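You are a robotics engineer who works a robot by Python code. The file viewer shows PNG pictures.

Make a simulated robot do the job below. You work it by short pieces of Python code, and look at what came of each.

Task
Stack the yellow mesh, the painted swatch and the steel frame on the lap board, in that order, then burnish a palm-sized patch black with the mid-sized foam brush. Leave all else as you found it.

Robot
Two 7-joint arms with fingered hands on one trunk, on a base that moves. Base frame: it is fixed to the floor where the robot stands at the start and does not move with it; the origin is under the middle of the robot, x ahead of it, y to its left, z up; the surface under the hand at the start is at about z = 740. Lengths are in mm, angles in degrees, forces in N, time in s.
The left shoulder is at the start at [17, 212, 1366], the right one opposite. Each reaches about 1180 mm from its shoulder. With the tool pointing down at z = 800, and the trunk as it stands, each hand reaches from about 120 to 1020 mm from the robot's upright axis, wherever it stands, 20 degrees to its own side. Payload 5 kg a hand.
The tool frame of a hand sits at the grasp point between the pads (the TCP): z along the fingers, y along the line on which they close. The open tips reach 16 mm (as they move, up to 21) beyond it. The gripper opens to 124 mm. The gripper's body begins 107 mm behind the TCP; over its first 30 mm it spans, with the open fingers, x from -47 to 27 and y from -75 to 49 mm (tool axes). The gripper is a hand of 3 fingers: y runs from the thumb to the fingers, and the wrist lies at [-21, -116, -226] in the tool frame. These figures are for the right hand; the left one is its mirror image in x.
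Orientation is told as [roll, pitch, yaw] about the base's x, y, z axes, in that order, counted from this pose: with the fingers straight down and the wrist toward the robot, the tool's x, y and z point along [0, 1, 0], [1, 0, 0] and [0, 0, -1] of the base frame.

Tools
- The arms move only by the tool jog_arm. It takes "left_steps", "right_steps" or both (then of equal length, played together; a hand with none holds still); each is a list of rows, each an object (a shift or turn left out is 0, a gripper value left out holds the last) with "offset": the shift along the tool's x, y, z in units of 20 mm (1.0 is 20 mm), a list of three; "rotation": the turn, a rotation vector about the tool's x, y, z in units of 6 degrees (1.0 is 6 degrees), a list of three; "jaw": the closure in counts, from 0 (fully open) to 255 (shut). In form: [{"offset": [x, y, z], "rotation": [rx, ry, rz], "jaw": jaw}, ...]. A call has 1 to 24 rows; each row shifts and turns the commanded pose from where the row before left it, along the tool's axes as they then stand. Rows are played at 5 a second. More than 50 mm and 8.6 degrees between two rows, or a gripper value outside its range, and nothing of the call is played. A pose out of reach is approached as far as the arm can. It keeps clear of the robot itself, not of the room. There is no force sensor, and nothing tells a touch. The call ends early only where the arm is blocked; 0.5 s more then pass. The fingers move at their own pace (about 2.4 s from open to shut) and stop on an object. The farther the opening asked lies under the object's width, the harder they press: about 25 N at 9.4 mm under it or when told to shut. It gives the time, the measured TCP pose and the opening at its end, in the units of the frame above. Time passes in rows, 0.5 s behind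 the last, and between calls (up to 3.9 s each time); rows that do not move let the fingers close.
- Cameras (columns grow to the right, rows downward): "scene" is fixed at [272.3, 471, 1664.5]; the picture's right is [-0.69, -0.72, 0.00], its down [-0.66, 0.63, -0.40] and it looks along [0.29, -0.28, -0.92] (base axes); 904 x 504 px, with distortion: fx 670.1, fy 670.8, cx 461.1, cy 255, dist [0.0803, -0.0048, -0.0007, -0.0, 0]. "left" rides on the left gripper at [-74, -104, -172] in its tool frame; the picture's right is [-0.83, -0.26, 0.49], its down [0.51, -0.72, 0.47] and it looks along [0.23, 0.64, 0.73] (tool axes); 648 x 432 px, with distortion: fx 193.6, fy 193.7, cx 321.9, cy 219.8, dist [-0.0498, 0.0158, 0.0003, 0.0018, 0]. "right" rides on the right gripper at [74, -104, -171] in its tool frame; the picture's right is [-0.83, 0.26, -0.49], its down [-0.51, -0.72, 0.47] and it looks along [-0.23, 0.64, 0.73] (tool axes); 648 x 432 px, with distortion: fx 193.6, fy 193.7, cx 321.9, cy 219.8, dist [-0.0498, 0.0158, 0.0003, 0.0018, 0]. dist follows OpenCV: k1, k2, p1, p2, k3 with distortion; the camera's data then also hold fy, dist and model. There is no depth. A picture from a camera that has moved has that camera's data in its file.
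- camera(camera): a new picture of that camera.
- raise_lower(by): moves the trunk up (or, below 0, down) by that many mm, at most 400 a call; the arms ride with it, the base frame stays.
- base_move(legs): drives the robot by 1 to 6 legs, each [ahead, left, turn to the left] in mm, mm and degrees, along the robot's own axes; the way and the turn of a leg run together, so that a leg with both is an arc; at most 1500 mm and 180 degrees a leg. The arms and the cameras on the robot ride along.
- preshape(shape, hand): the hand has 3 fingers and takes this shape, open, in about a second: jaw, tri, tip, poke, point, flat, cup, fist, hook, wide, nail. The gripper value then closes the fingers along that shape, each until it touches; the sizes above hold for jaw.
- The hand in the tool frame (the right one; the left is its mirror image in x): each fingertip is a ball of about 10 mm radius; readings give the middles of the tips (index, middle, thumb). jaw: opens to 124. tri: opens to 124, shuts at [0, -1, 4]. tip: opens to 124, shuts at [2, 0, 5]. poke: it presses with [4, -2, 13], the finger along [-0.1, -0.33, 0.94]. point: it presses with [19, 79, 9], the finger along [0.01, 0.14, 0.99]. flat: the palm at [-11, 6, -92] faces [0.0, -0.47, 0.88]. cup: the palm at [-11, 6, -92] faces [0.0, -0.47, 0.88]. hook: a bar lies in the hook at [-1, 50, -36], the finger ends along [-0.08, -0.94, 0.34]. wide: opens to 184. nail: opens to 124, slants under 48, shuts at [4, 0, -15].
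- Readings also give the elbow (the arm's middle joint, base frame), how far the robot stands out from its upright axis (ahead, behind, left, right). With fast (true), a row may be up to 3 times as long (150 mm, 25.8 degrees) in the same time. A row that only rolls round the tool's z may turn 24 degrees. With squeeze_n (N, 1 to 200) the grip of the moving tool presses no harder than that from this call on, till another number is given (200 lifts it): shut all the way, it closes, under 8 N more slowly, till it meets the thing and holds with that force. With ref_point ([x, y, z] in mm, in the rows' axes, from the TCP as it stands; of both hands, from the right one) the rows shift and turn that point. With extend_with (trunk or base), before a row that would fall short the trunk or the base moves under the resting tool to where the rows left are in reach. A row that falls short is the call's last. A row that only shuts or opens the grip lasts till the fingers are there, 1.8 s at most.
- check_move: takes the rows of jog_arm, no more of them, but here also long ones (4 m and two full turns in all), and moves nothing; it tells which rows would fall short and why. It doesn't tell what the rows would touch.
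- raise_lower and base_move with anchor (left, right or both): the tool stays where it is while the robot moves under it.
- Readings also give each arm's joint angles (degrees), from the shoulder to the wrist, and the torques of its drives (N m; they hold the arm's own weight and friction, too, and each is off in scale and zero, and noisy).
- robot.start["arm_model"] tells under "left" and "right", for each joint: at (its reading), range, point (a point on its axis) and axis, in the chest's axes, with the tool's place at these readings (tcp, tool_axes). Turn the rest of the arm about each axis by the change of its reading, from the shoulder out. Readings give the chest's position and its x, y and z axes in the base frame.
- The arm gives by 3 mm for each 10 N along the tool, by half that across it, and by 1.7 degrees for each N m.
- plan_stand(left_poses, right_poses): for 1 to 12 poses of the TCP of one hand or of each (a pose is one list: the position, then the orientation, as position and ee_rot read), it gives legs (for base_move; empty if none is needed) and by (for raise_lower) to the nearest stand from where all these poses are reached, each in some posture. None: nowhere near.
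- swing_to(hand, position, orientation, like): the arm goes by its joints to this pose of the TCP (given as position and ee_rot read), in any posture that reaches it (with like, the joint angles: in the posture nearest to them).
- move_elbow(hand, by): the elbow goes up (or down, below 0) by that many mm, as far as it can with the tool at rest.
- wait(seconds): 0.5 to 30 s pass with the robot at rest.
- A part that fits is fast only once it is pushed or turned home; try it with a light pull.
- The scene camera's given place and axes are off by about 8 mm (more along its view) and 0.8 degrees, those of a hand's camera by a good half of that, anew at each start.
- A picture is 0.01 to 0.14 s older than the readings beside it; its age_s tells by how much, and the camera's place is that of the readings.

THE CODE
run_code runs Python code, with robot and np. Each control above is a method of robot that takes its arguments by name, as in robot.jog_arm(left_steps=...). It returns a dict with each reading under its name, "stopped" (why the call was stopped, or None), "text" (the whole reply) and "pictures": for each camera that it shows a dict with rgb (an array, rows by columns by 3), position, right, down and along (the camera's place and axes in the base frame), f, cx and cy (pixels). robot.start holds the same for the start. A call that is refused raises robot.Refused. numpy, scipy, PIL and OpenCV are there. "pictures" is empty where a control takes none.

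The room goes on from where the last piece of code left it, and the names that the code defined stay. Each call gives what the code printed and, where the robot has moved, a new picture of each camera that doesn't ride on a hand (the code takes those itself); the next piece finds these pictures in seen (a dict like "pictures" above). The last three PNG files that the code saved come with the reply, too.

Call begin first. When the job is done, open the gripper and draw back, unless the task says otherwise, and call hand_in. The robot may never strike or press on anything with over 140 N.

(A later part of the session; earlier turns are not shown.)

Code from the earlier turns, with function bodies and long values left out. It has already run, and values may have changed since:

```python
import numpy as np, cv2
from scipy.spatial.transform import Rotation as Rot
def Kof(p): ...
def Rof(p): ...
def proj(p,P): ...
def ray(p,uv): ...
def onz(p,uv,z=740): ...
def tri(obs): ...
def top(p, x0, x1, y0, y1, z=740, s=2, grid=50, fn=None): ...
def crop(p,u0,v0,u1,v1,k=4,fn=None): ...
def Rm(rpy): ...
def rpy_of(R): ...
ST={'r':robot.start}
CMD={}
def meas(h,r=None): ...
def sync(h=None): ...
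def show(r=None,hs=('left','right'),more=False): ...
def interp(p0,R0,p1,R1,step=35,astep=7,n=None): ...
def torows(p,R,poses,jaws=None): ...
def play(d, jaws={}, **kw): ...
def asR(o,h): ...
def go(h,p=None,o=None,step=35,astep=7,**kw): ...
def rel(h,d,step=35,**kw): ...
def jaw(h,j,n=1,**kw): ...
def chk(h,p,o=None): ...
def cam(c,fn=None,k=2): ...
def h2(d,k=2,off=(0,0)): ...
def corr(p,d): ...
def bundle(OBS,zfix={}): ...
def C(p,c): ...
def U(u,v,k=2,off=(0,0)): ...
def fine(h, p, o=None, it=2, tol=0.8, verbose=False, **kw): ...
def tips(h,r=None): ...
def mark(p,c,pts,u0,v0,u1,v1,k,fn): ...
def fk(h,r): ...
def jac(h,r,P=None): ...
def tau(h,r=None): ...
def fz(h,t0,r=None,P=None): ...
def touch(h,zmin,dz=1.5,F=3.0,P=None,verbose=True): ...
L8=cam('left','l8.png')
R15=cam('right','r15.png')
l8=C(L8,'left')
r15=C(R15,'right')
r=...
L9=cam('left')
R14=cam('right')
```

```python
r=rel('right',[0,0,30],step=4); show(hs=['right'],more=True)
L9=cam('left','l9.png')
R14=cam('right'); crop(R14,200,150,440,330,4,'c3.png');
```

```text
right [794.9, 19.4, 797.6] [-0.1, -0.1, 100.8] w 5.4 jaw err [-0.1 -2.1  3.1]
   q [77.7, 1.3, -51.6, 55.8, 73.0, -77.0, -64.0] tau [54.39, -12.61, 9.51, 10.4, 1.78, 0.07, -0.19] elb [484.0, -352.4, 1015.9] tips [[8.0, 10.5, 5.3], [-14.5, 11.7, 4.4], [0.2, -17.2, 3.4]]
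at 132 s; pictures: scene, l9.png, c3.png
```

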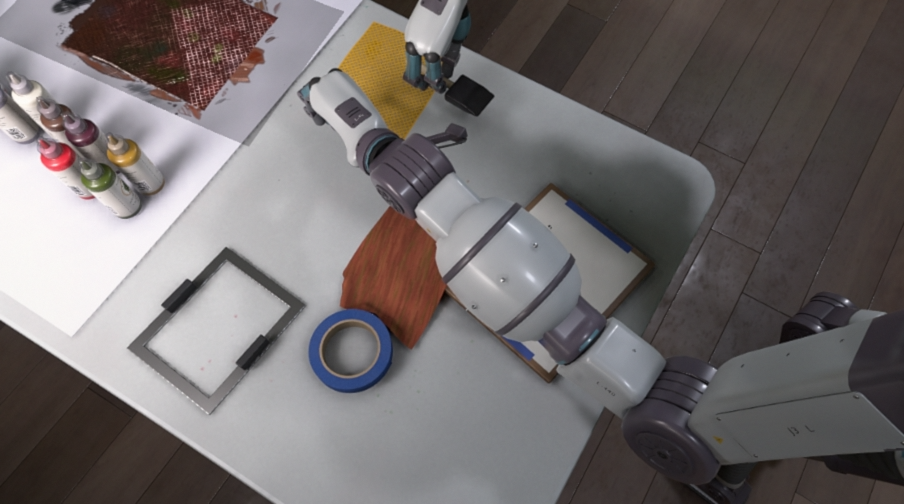

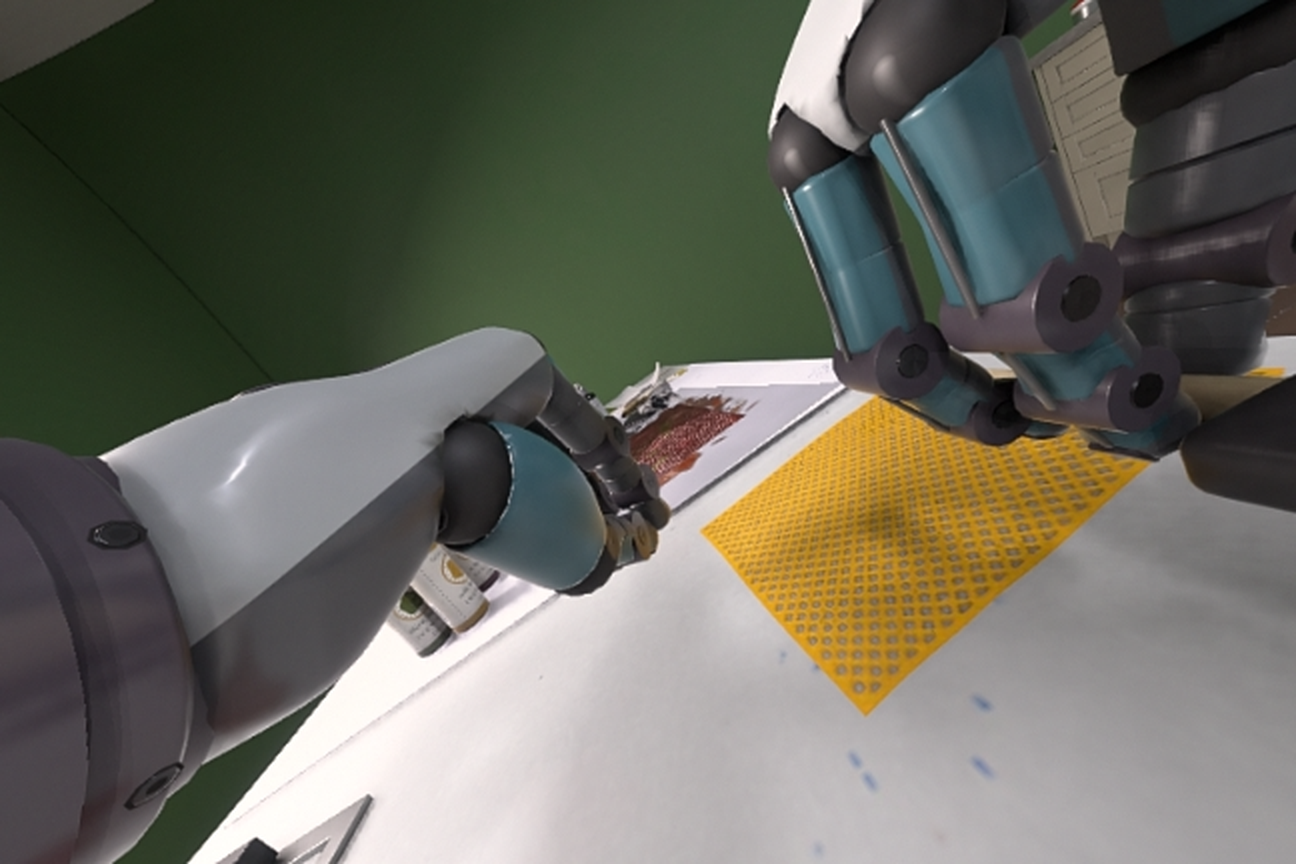

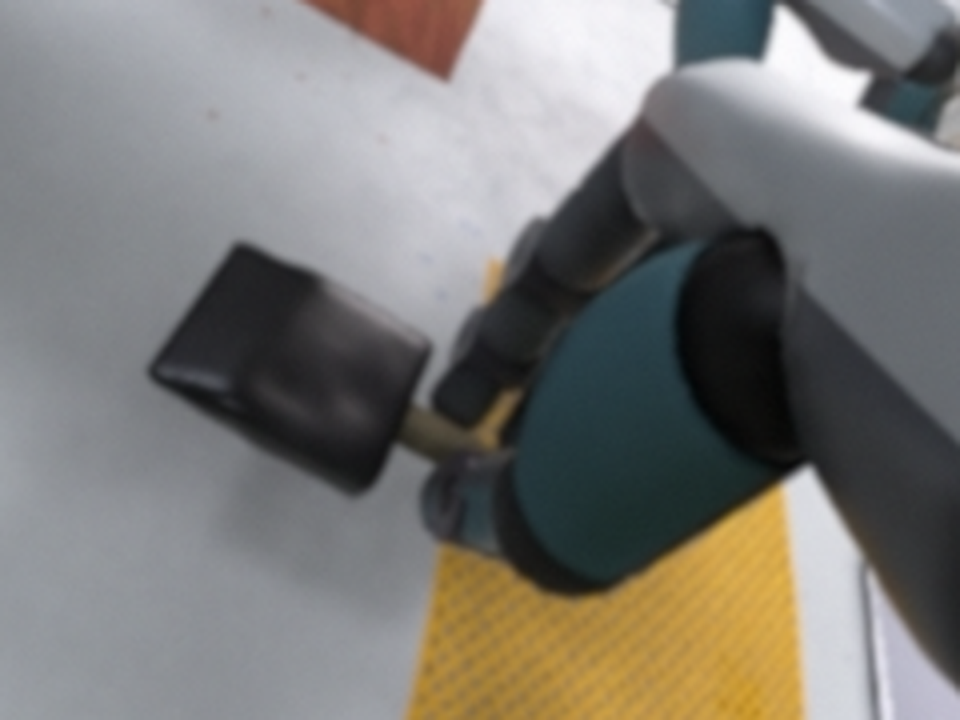

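```python
go('left',[820,280,900],[0,-15,0],step=20)
go('right',[695,-38,790],[0,0,101],step=10); show(more=True)
go('right',[695,-38,762],step=5)
for i in range(3):
    r=rel('right',[0,0,-2]); print(r['right_position'],r['right_width'],r['right_joint torques'])
R14=cam('right'); crop(R14,200,150,440,330,4,'c3.png');
```

```text
left [821.7, 282.4, 901.8] [0.1, -15.3, 0.6] w 0.0 jaw err [1.7 2.4 1.8]
   q [42.9, 25.1, 8.6, 99.8, 27.0, -69.5, -3.1] tau [26.63, 17.7, 4.87, 13.19, 0.08, 1.45, 0.12] elb [260.7, 260.9, 882.6] tips [[-11.3, 4.2, 4.3], [15.0, 2.5, 3.0], [0.5, -4.9, 1.8]]
right [694.1, -40.9, 790.5] [-0.2, -0.1, 100.8] w 5.4 jaw err [-0.9 -2.9  0.5]
   q [67.9, 13.9, -52.2, 82.2, 71.4, -78.5, -53.3] tau [46.69, -7.97, 10.84, 10.42, 1.68, 0.2, -0.25] elb [421.5, -457.0, 957.3] tips [[8.0, 10.5, 5.3], [-14.5, 11.7, 4.4], [0.2, -17.2, 3.4]]
[694.8, -40.2, 760.3] 5.4 [46.27, -7.87, 10.45, 10.7, 1.7, 0.35, -0.41]
[695.2, -40.8, 758.8] 5.4 [46.81, -7.49, 11.2, 11.15, 1.65, 0.4, -0.24]
[695.0, -39.4, 757.0] 5.4 [46.87, -6.11, 10.15, 11.16, 1.53, 0.34, -0.31]
at 140 s; pictures: scene, c3.png
```

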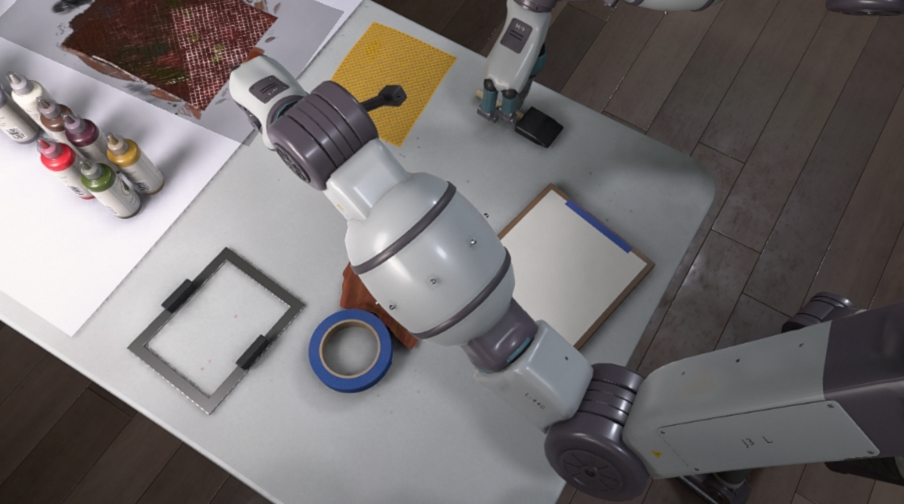

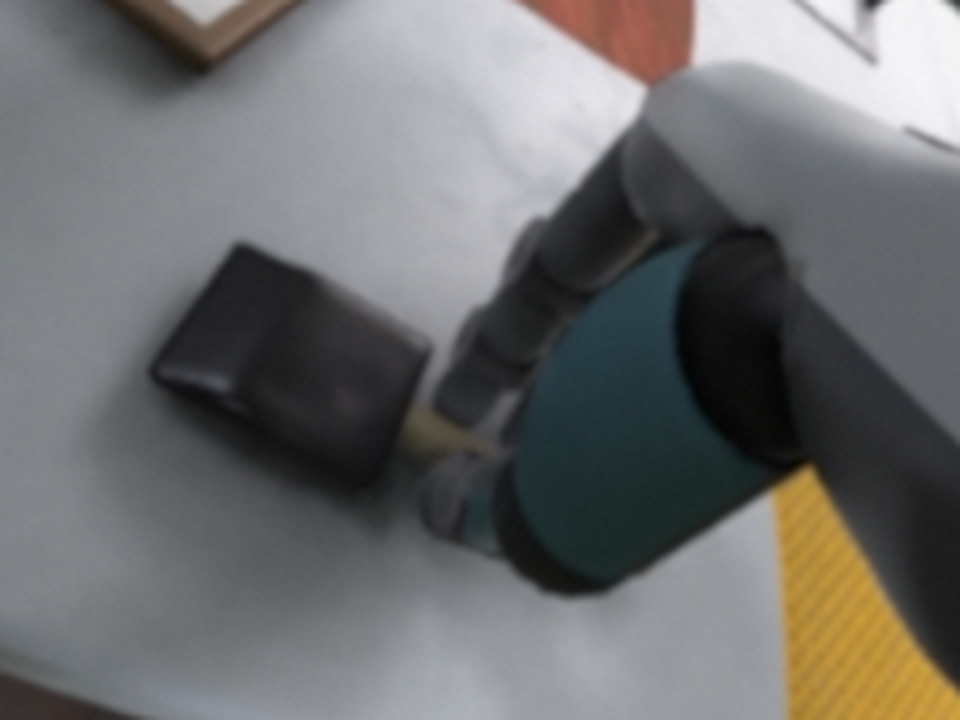

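```python
jaw('right',200); show(hs=['right'])
rel('right',[0,0,60],step=10)
go('right',[800,-160,860],[0,-20,70],step=30); show(hs=['right'],more=True)
go('left',[880,230,850],[0,-20,0],step=25); show(hs=['left'],more=True)
La=cam('left','la.png'); Ra=cam('right','ra.png')
go('left',[600,420,930],[0,0,0],step=30); show(hs=['left'],more=True)
Sa=cam('scene'); top(C(Sa,'scene'),580,1020,-150,250,z=742,s=3,fn='top.png');
```

```text
right [694.9, -39.5, 756.9] [-0.1, -0.1, 100.8] w 25.7 jaw err [-0.1 -1.5  0.9]
right [801.2, -163.2, 860.6] [0.2, -20.2, 70.0] w 25.8 jaw err [ 1.2 -3.2  0.6]
   q [60.5, 23.4, -33.9, 86.1, 76.5, -62.0, -44.6] tau [46.17, 2.58, 10.74, 12.21, 1.84, 0.93, -0.33] elb [371.4, -541.8, 940.3] tips [[8.9, 23.4, 5.4], [-15.1, 23.8, 5.1], [-0.2, -25.5, 4.3]]
left [885.1, 229.7, 847.6] [0.2, -20.1, 0.3] w 0.0 jaw err [ 5.1 -0.3 -2.4]
   q [45.2, 18.8, 4.5, 91.0, 20.9, -56.9, -4.2] tau [29.77, 14.13, 3.52, 14.01, 0.21, 1.55, 0.09] elb [285.2, 210.1, 870.5] tips [[-11.3, 4.2, 4.3], [15.0, 2.5, 3.0], [0.5, -4.9, 1.8]]
left [602.7, 418.9, 931.6] [0.1, 0.0, 0.2] w 0.0 jaw err [ 2.7 -1.1  1.6]
   q [25.0, 37.8, 29.5, 112.7, 45.7, -90.2, -6.7] tau [13.61, 27.69, 7.64, 9.76, 0.15, 1.02, 0.11] elb [122.3, 361.5, 914.1] tips [[-11.3, 4.2, 4.3], [15.0, 2.5, 3.0], [0.1, -4.3, 2.4]]
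at 150 s; pictures: scene, la.png, ra.png, top.png
```

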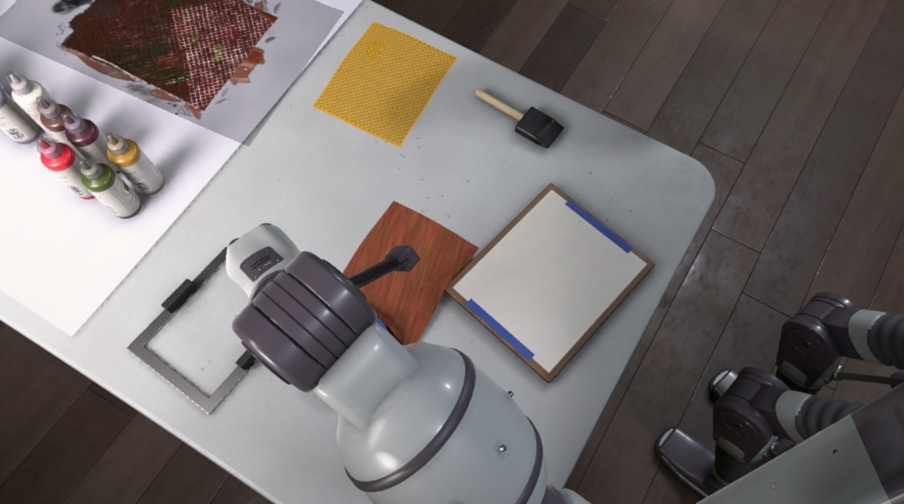

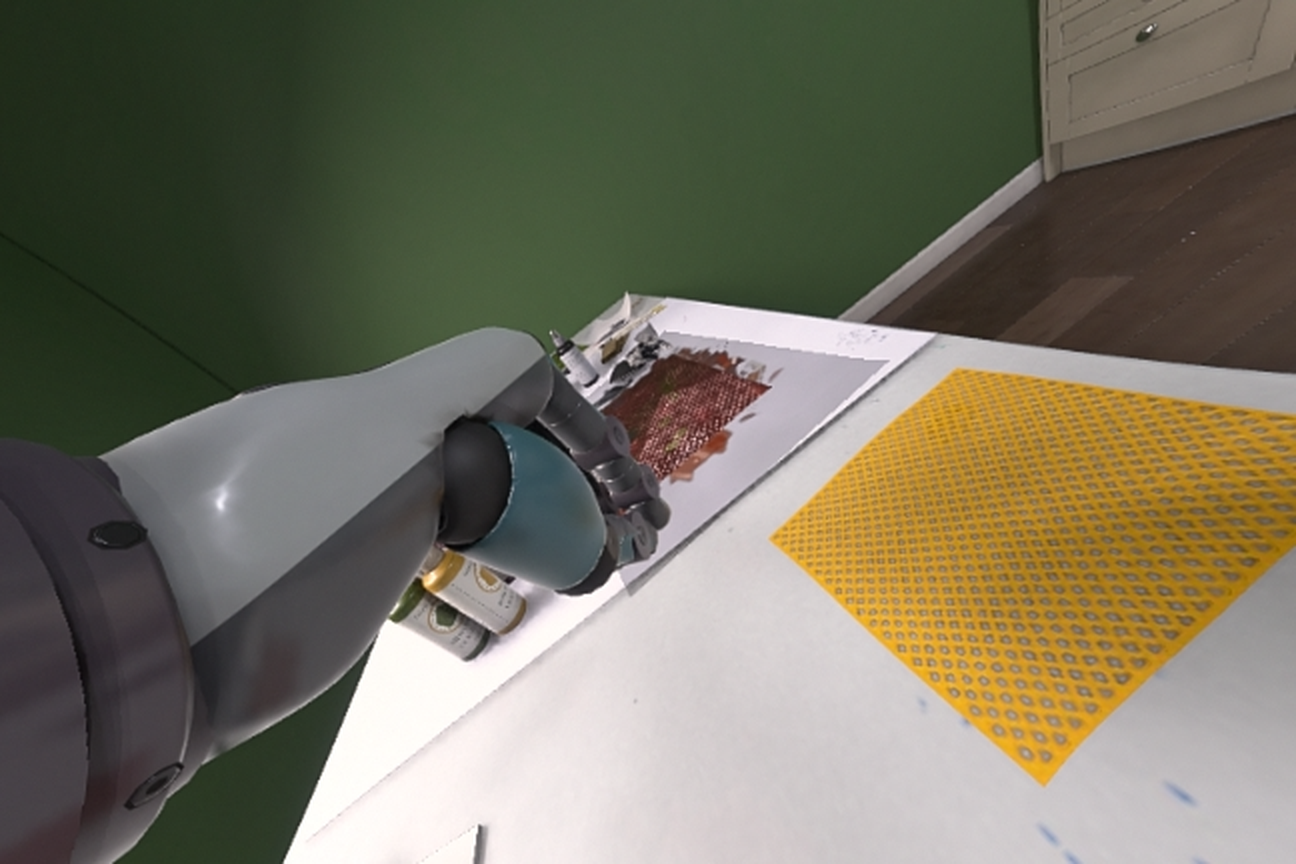

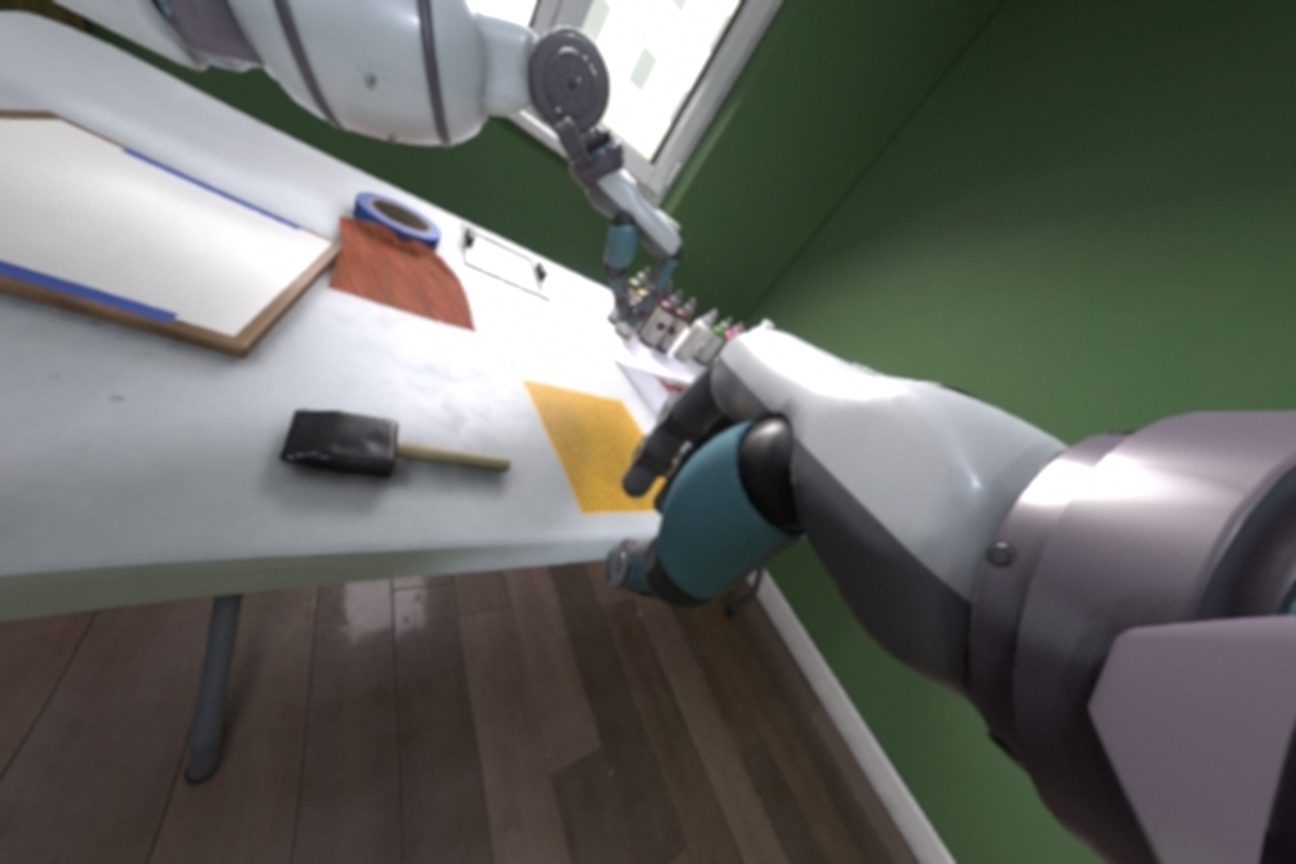

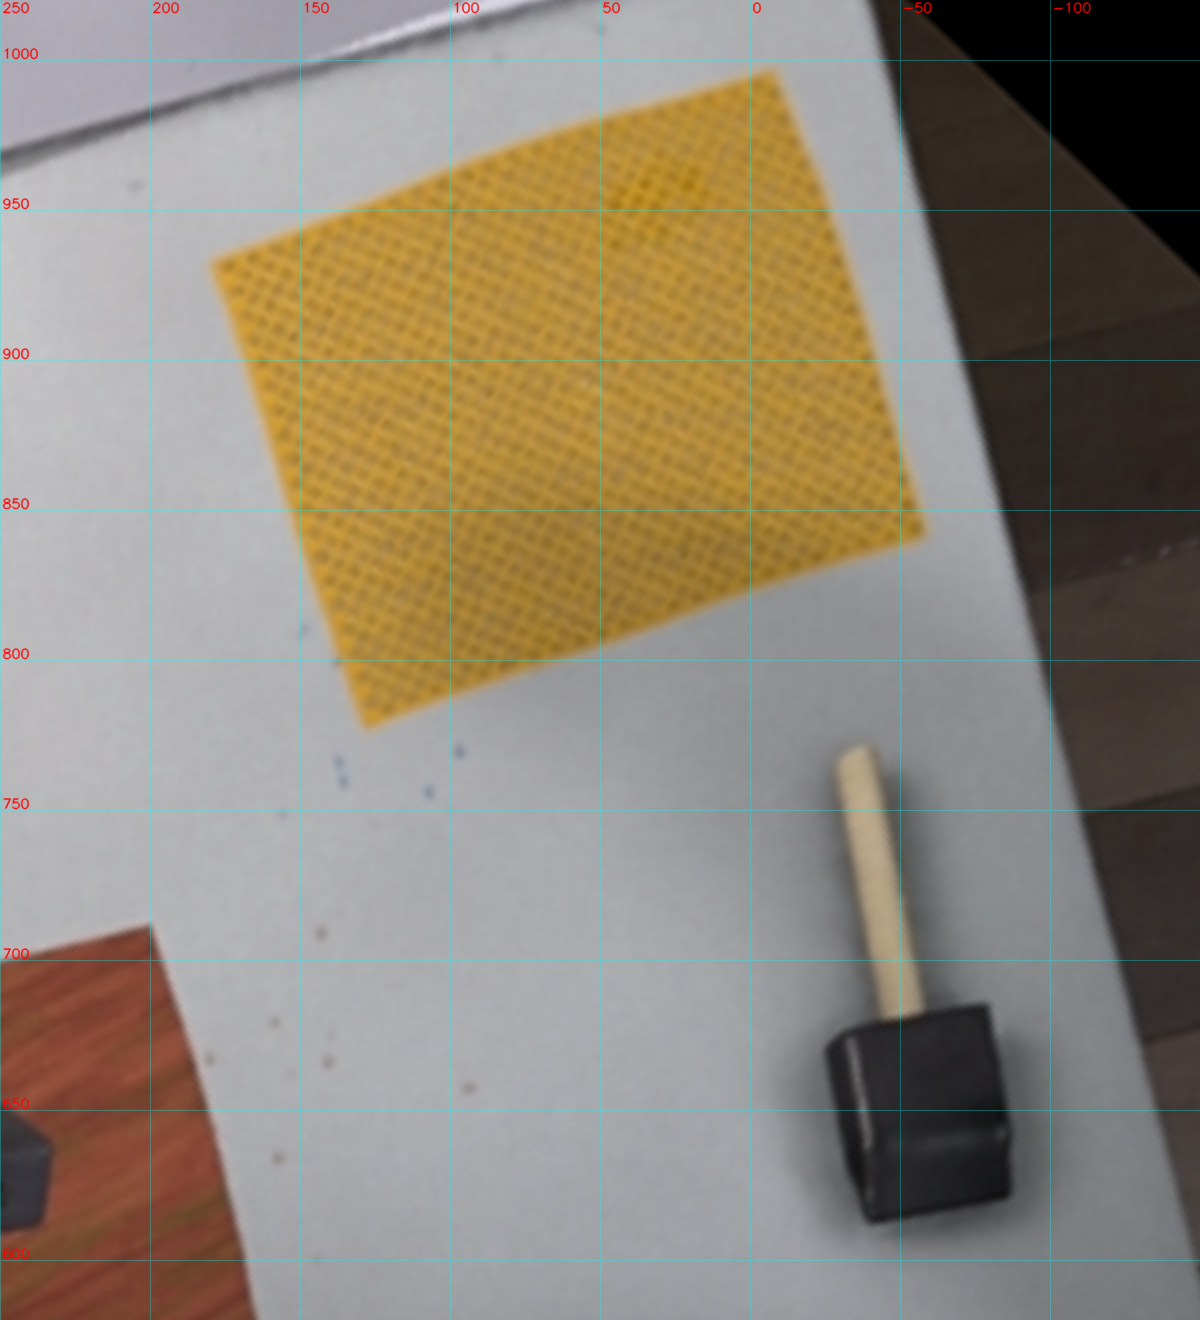

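```python
def clear(r=None):
    r=r or ST['r']; out=[]
    for h in ('left','right'):
        e=np.array(r[h+'_elbow']); out.append(f"{h} elbow {e} ")
        if e[2]<880 and e[0]>320-.255*e[1]-110 and e[1]>-280: out.append('**LOW OVER TABLE**')
        if h=='left' and e[1]>450 and e[0]<250: out.append('**NEAR SHELF**')
    print(*out)
go('right',[820,-160,840],[0,-25,15],step=25); clear()
print(chk('left',[887,60,757],[0,0,-71.5]))
go('left',[780,220,900],[0,0,-50],step=30); clear()
jaw('left',90,squeeze_n=10)
fine('left',[886,60,800],[0,0,-71.5],step=25,verbose=True); show(more=True); clear()
Lb=cam('left','lb.png'); Rb=cam('right','rb.png')
```

```text
left elbow [126.1 362.3 910.7]  right elbow [ 273.8 -443.7  845. ] 
every row is in reach
left fingertips at the last pose, as now bent (base frame): [[882.0, 55.0, 752.0], [905.0, 65.0, 754.0], [889.0, 66.0, 755.0]]
left elbow [316.7 314.6 953.5]  right elbow [ 271.  -444.7  843.5] 
  fine [ 4.8  0.4 -1.8] 0.14
  fine [-0.8  1.4  0.1] 0.37
left [885.8, 59.3, 800.2] [0.2, 0.1, -71.2] w 78.1 jaw err [-0.2 -0.7  0.2]
   q [68.4, 19.1, -17.9, 59.4, 59.9, -84.3, -65.0] tau [40.97, 8.14, 5.33, 12.28, 1.21, 0.35, 0.04] elb [432.0, 200.2, 979.3] tips [[-9.5, 49.2, 5.2], [14.5, 49.7, 4.1], [-0.2, -51.6, 3.7]]
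right [820.4, -162.8, 841.6] [0.2, -25.1, 14.8] w 25.8 jaw err [ 0.4 -2.8  1.6]
   q [43.6, 11.0, -27.7, 102.1, 1.9, -54.4, 19.3] tau [36.28, -6.03, 6.02, 13.71, -0.36, 1.55, -0.23] elb [271.0, -444.7, 843.5] tips [[8.9, 23.4, 5.4], [-15.1, 23.8, 5.1], [-0.2, -25.5, 4.3]]
left elbow [432.  200.2 979.3]  right elbow [ 271.  -444.7  843.5]
at 160 s; pictures: scene, lb.png, rb.png
```

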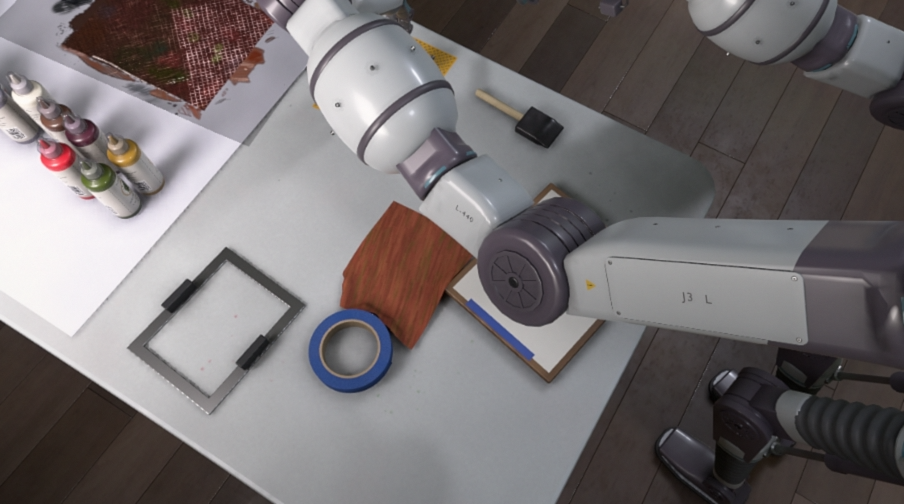

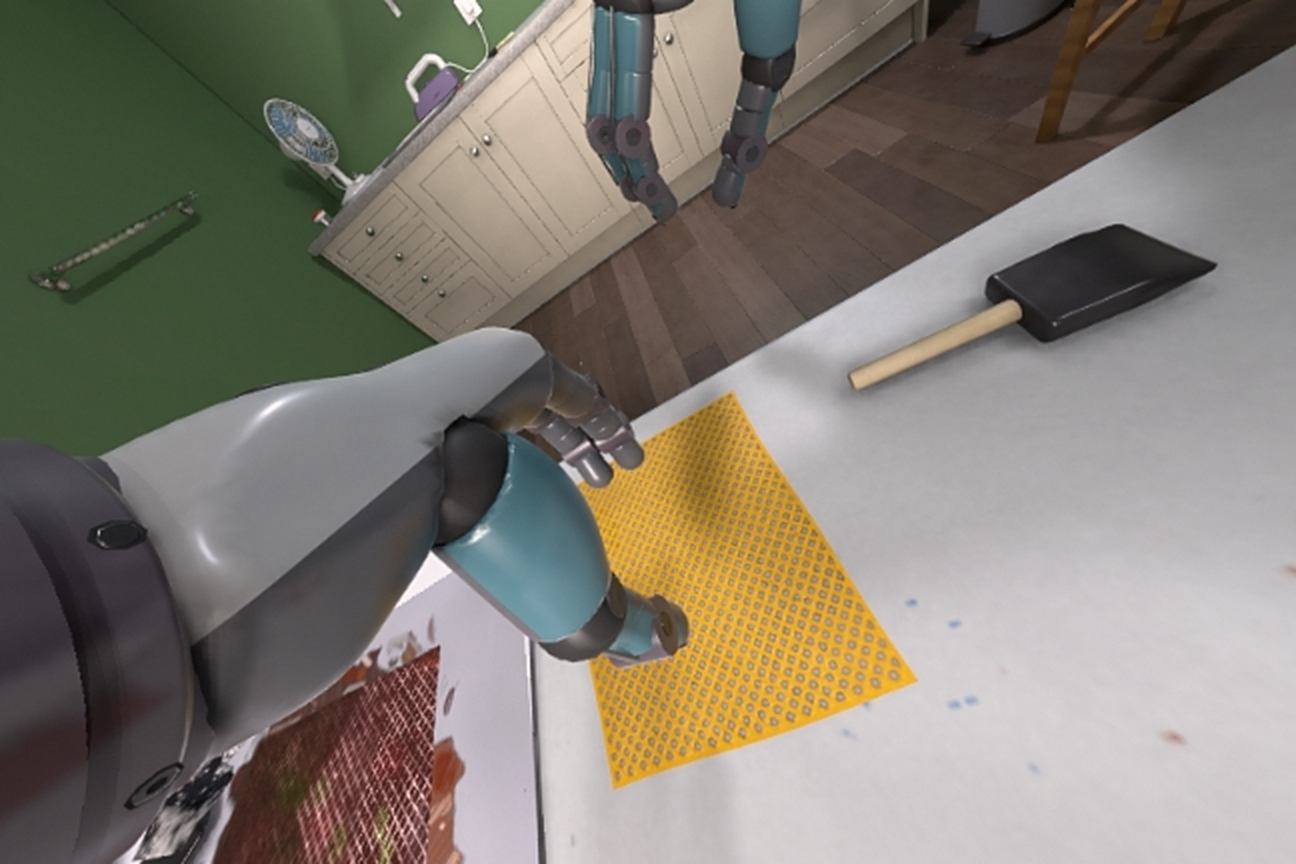

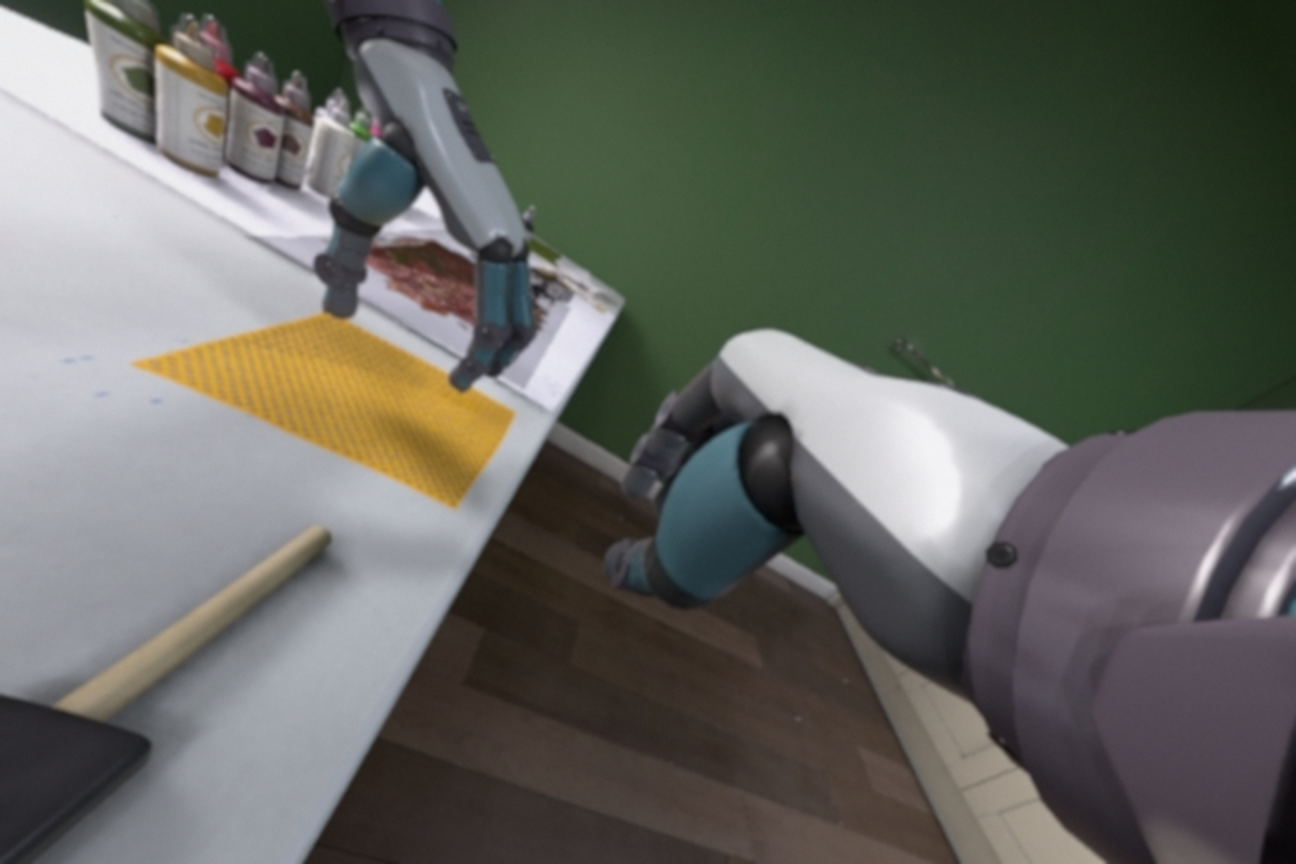

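```python
Rt=CMD['left'][1]@Rot.from_euler('x',-0.8,degrees=True).as_matrix()
go('left',[886,60,770],Rt,step=8)
print(touch('left',750,F=4.5)); show(hs=['left'],more=True)
jaw('left',140); show(hs=['left'],more=True)
Lb=cam('left'); crop(Lb,220,130,520,432,3,'c1.png'); Rb=cam('right'); crop(Rb,40,80,320,280,4,'c2.png');
```

```text
z 765.5 [886.9, 60.2, 765.7] F -0.3
 z 764.0 [885.4, 58.8, 764.9] F -0.1
 z 762.5 [886.4, 58.2, 763.4] F 0.0
 z 761.0 [886.8, 58.9, 763.4] F -0.1
 z 759.5 [885.3, 59.0, 762.6] F 0.0
 z 758.0 [886.3, 58.9, 759.1] F 0.2
 z 756.5 [886.1, 58.9, 757.1] F 0.3
 z 755.0 [886.1, 59.0, 756.6] F 1.8
 z 753.5 [884.0, 59.0, 756.5] F 4.8
True
left [884.0, 59.0, 756.5] [-0.1, -0.5, -71.8] w 78.1 jaw err [-2. -1.  3.]
   q [67.7, 18.0, -17.9, 54.4, 60.2, -81.1, -69.4] tau [37.31, 7.43, 3.95, 10.63, 0.62, 0.15, -0.05] elb [425.3, 190.6, 971.9] tips [[-9.5, 49.2, 5.2], [14.5, 49.7, 4.1], [-0.2, -51.6, 3.7]]
left [884.0, 59.4, 756.8] [0.0, -0.4, -71.8] w 68.1 jaw err [-2.  -0.6  3.3]
   q [67.8, 18.0, -18.0, 54.5, 60.2, -81.1, -69.4] tau [36.73, 7.44, 4.02, 11.22, 0.88, 0.3, 0.03] elb [426.6, 191.6, 971.9] tips [[-8.4, 42.5, 4.7], [15.1, 43.3, 4.4], [0.3, -44.6, 3.9]]
at 168 s; pictures: scene, c1.png, c2.png
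```

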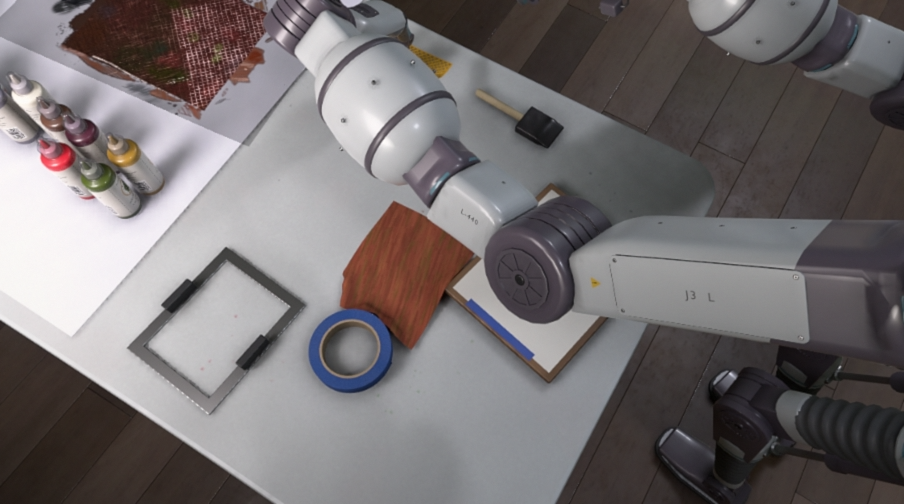

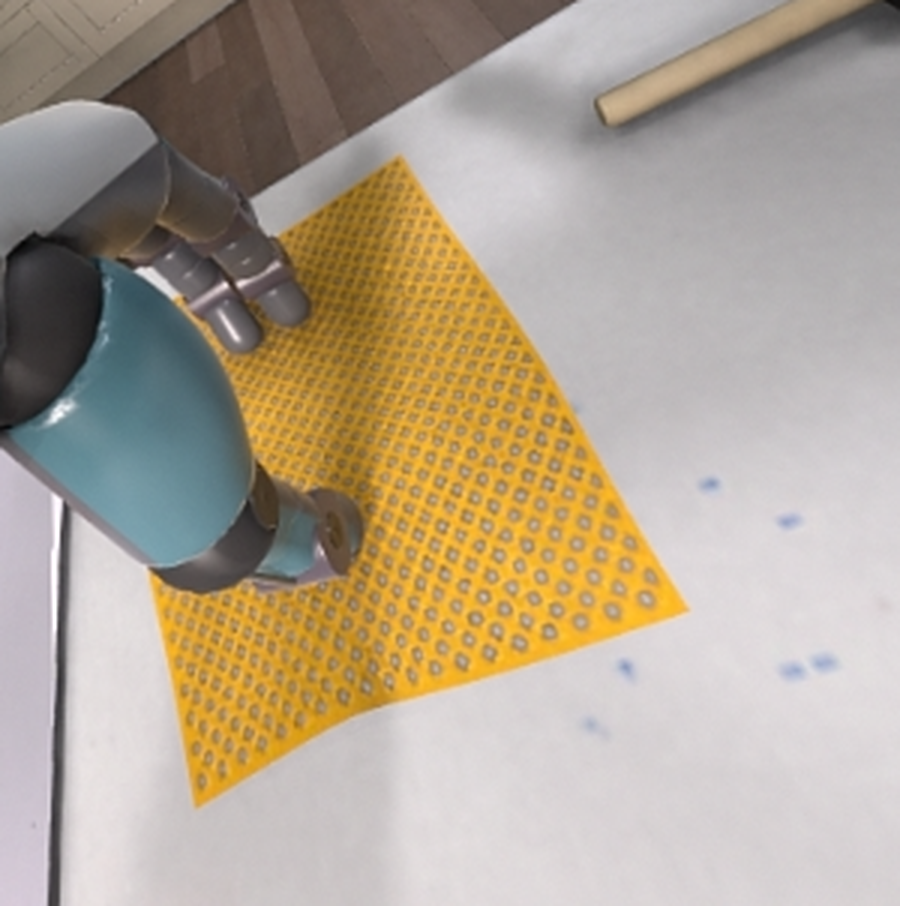

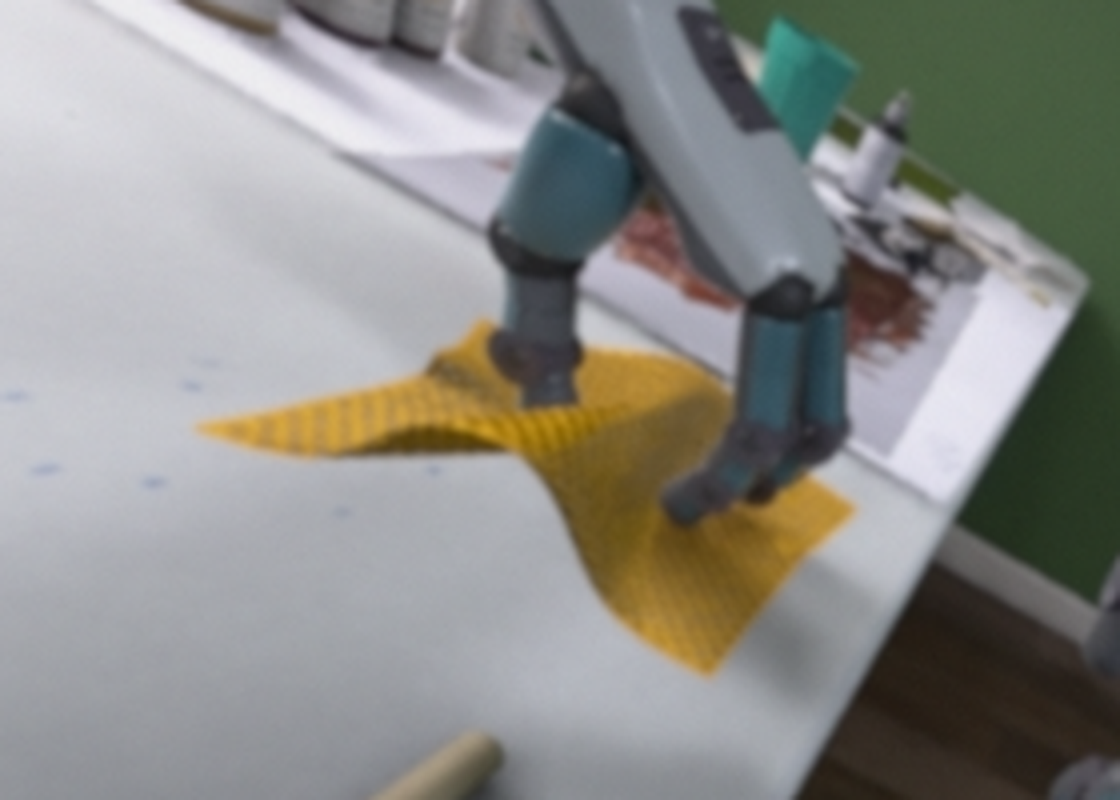

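```python
rel('left',[0,0,0.7])
jaw('left',180,squeeze_n=20); jaw('left',180,n=2); show(hs=['left'],more=True)
Lb=cam('left'); crop(Lb,220,130,520,432,3,'c1.png'); Rb=cam('right'); crop(Rb,40,80,320,280,4,'c2.png');
```

```text
left [885.2, 59.9, 757.7] [-0.1, -0.9, -71.8] w 24.4 jaw err [-0.8 -0.1  3.5]
   q [67.7, 18.0, -17.8, 54.4, 60.4, -81.1, -69.5] tau [38.21, 8.38, 3.81, 10.67, 0.53, 0.06, 0.01] elb [427.3, 190.2, 972.6] tips [[-8.6, 19.9, 5.4], [15.0, 22.8, 5.2], [-0.9, -20.7, 3.0]]
at 171 s; pictures: scene, c1.png, c2.png
```

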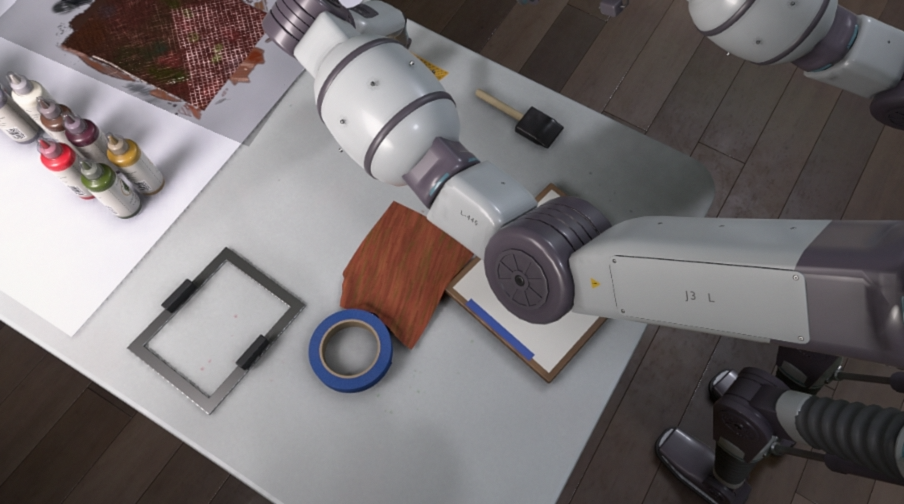

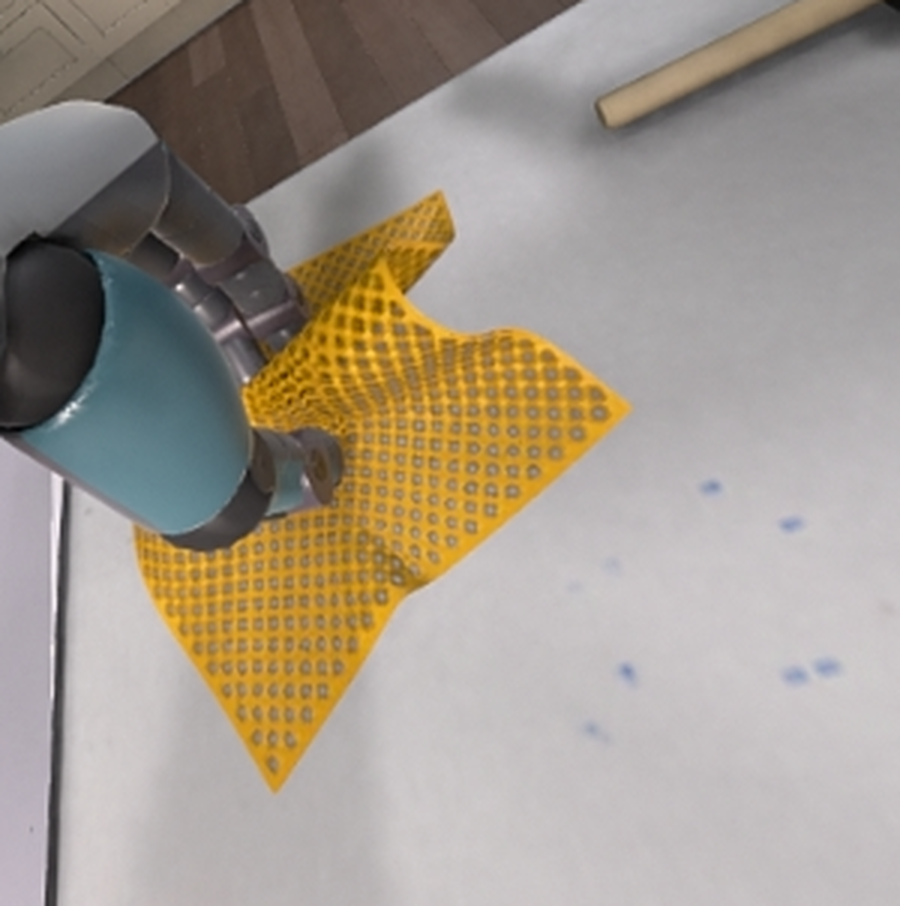

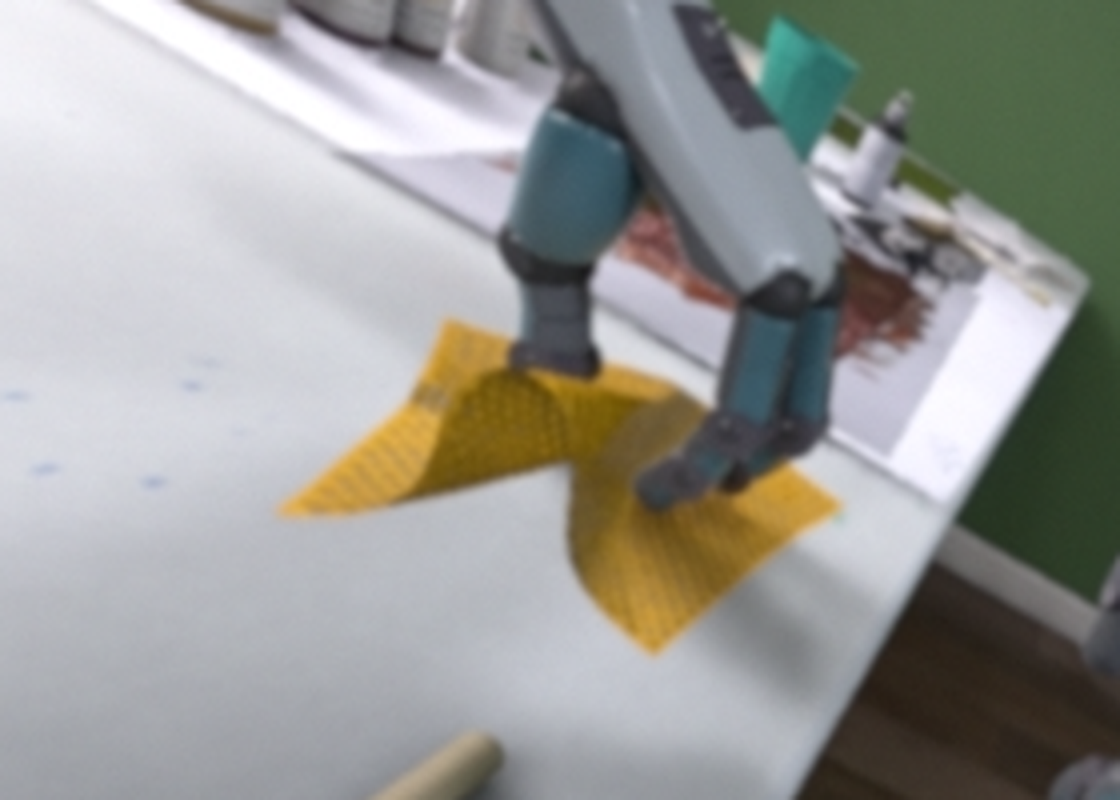

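```python
rel('left',[0,0,1.5])
jaw('left',255,squeeze_n=12); jaw('left',255,n=2); show(hs=['left'],more=True)
rel('left',[0,0,30],step=6); show(hs=['left'],more=True)
Lb=cam('left'); crop(Lb,220,130,520,432,3,'c1.png'); Rb=cam('right'); crop(Rb,40,80,320,280,4,'c2.png');
```

```text
left [886.0, 60.4, 758.0] [-0.1, -0.8, -71.8] w 10.1 jaw err [0.  0.4 2.3]
   q [67.7, 18.1, -17.8, 54.5, 60.4, -81.2, -69.5] tau [41.46, 7.87, 4.86, 12.44, 1.07, 0.11, 0.13] elb [426.6, 193.4, 973.8] tips [[-8.3, 12.0, 3.8], [14.7, 12.7, 4.4], [-0.8, -9.1, 2.3]]
left [885.9, 59.9, 786.4] [-0.1, -0.8, -71.8] w 6.9 jaw err [-0.1 -0.1  0.7]
   q [68.1, 18.8, -17.7, 57.8, 60.5, -83.5, -66.8] tau [41.88, 7.52, 4.91, 12.71, 1.11, 0.32, 0.0] elb [425.9, 195.9, 978.7] tips [[-8.3, 12.0, 3.8], [16.1, 12.3, 3.8], [-0.8, -9.1, 2.3]]
at 175 s; pictures: scene, c1.png, c2.png
```

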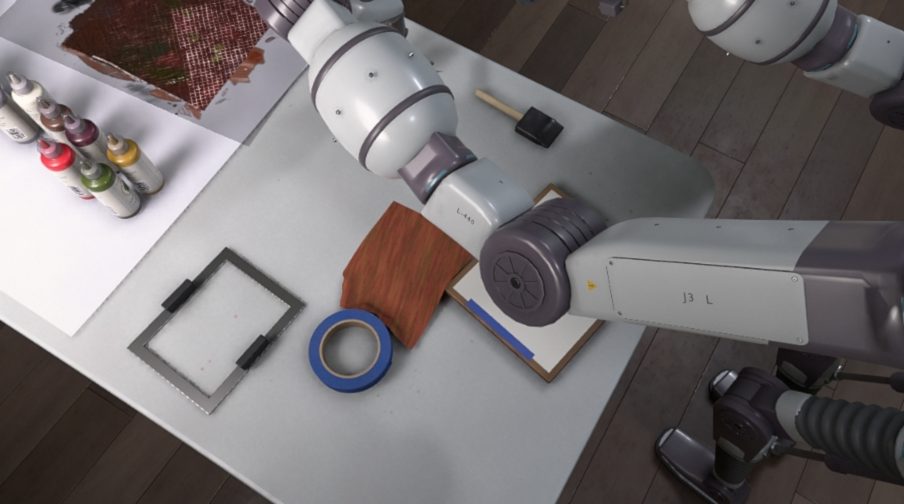

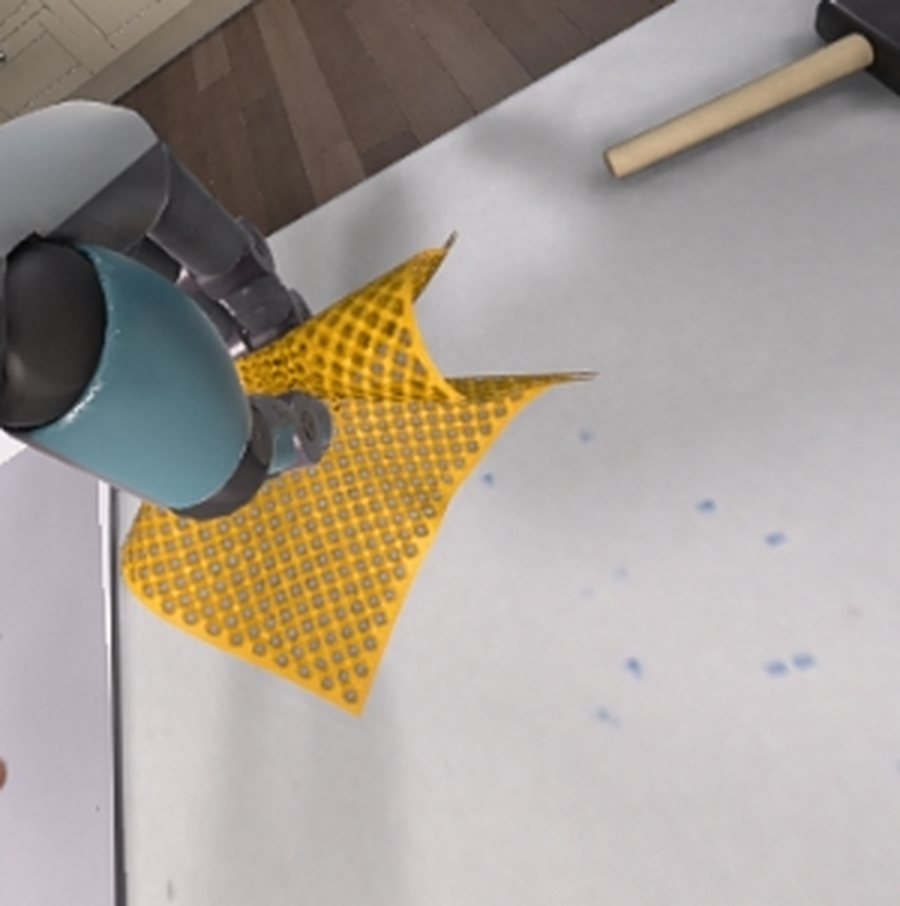

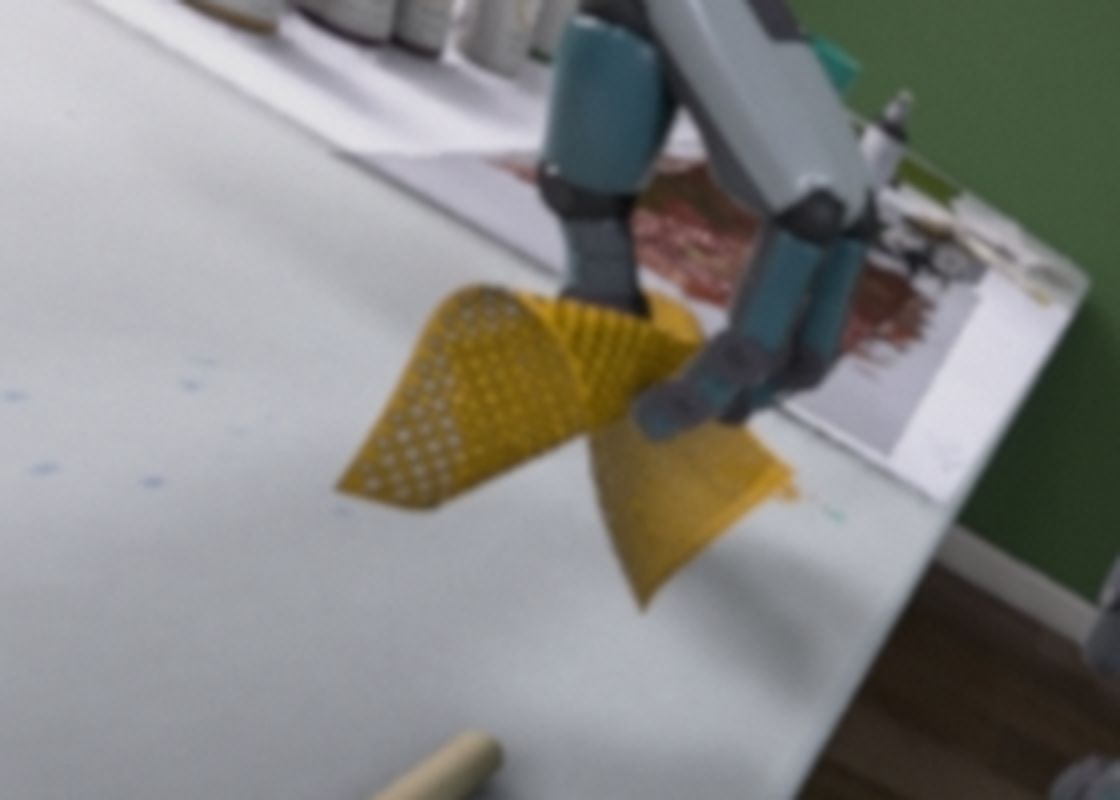

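```python
rel('left',[0,0,70],step=12); show(hs=['left'])
Rb=cam('right'); crop(Rb,40,20,320,280,3,'c2.png')
for p,y in [([760,85,865],-76),([630,105,865],-81),([540,115,865],-85),([455,121,865],-86.9)]:
    r=go('left',p,[0,0,y],step=20); show(hs=['left']); clear()
    if r['stopped'] or r['left_elbow'][1]>470: break
Lb=cam('left','lb.png')
```

```text
left [885.3, 60.0, 858.5] [0.0, -0.7, -71.8] w 6.9 jaw err [-0.7  0.   2.8]
left [760.8, 84.6, 866.3] [0.4, -0.2, -76.1] w 6.9 jaw err [ 0.8 -0.4  1.3]
left elbow [346.1 264.6 931.2]  right elbow [ 272.8 -447.4  846.4] 
left [629.9, 106.1, 865.6] [-0.1, -0.2, -81.0] w 6.9 jaw err [-0.1  1.1  0.6]
left elbow [239.1 316.  910.3]  right elbow [ 271.3 -447.2  846.4] 
left [541.7, 115.2, 867.8] [0.3, -0.1, -84.8] w 6.9 jaw err [1.7 0.2 2.8]
left elbow [164.9 360.  921.8]  right elbow [ 271.3 -447.2  846.4] 
left [455.5, 119.6, 866.5] [-0.2, -0.3, -87.1] w 6.9 jaw err [ 0.5 -1.4  1.5]
left elbow [ 83.9 382.4 926.3]  right elbow [ 267.6 -445.6  845. ]
at 184 s; pictures: scene, c2.png, lb.png
```

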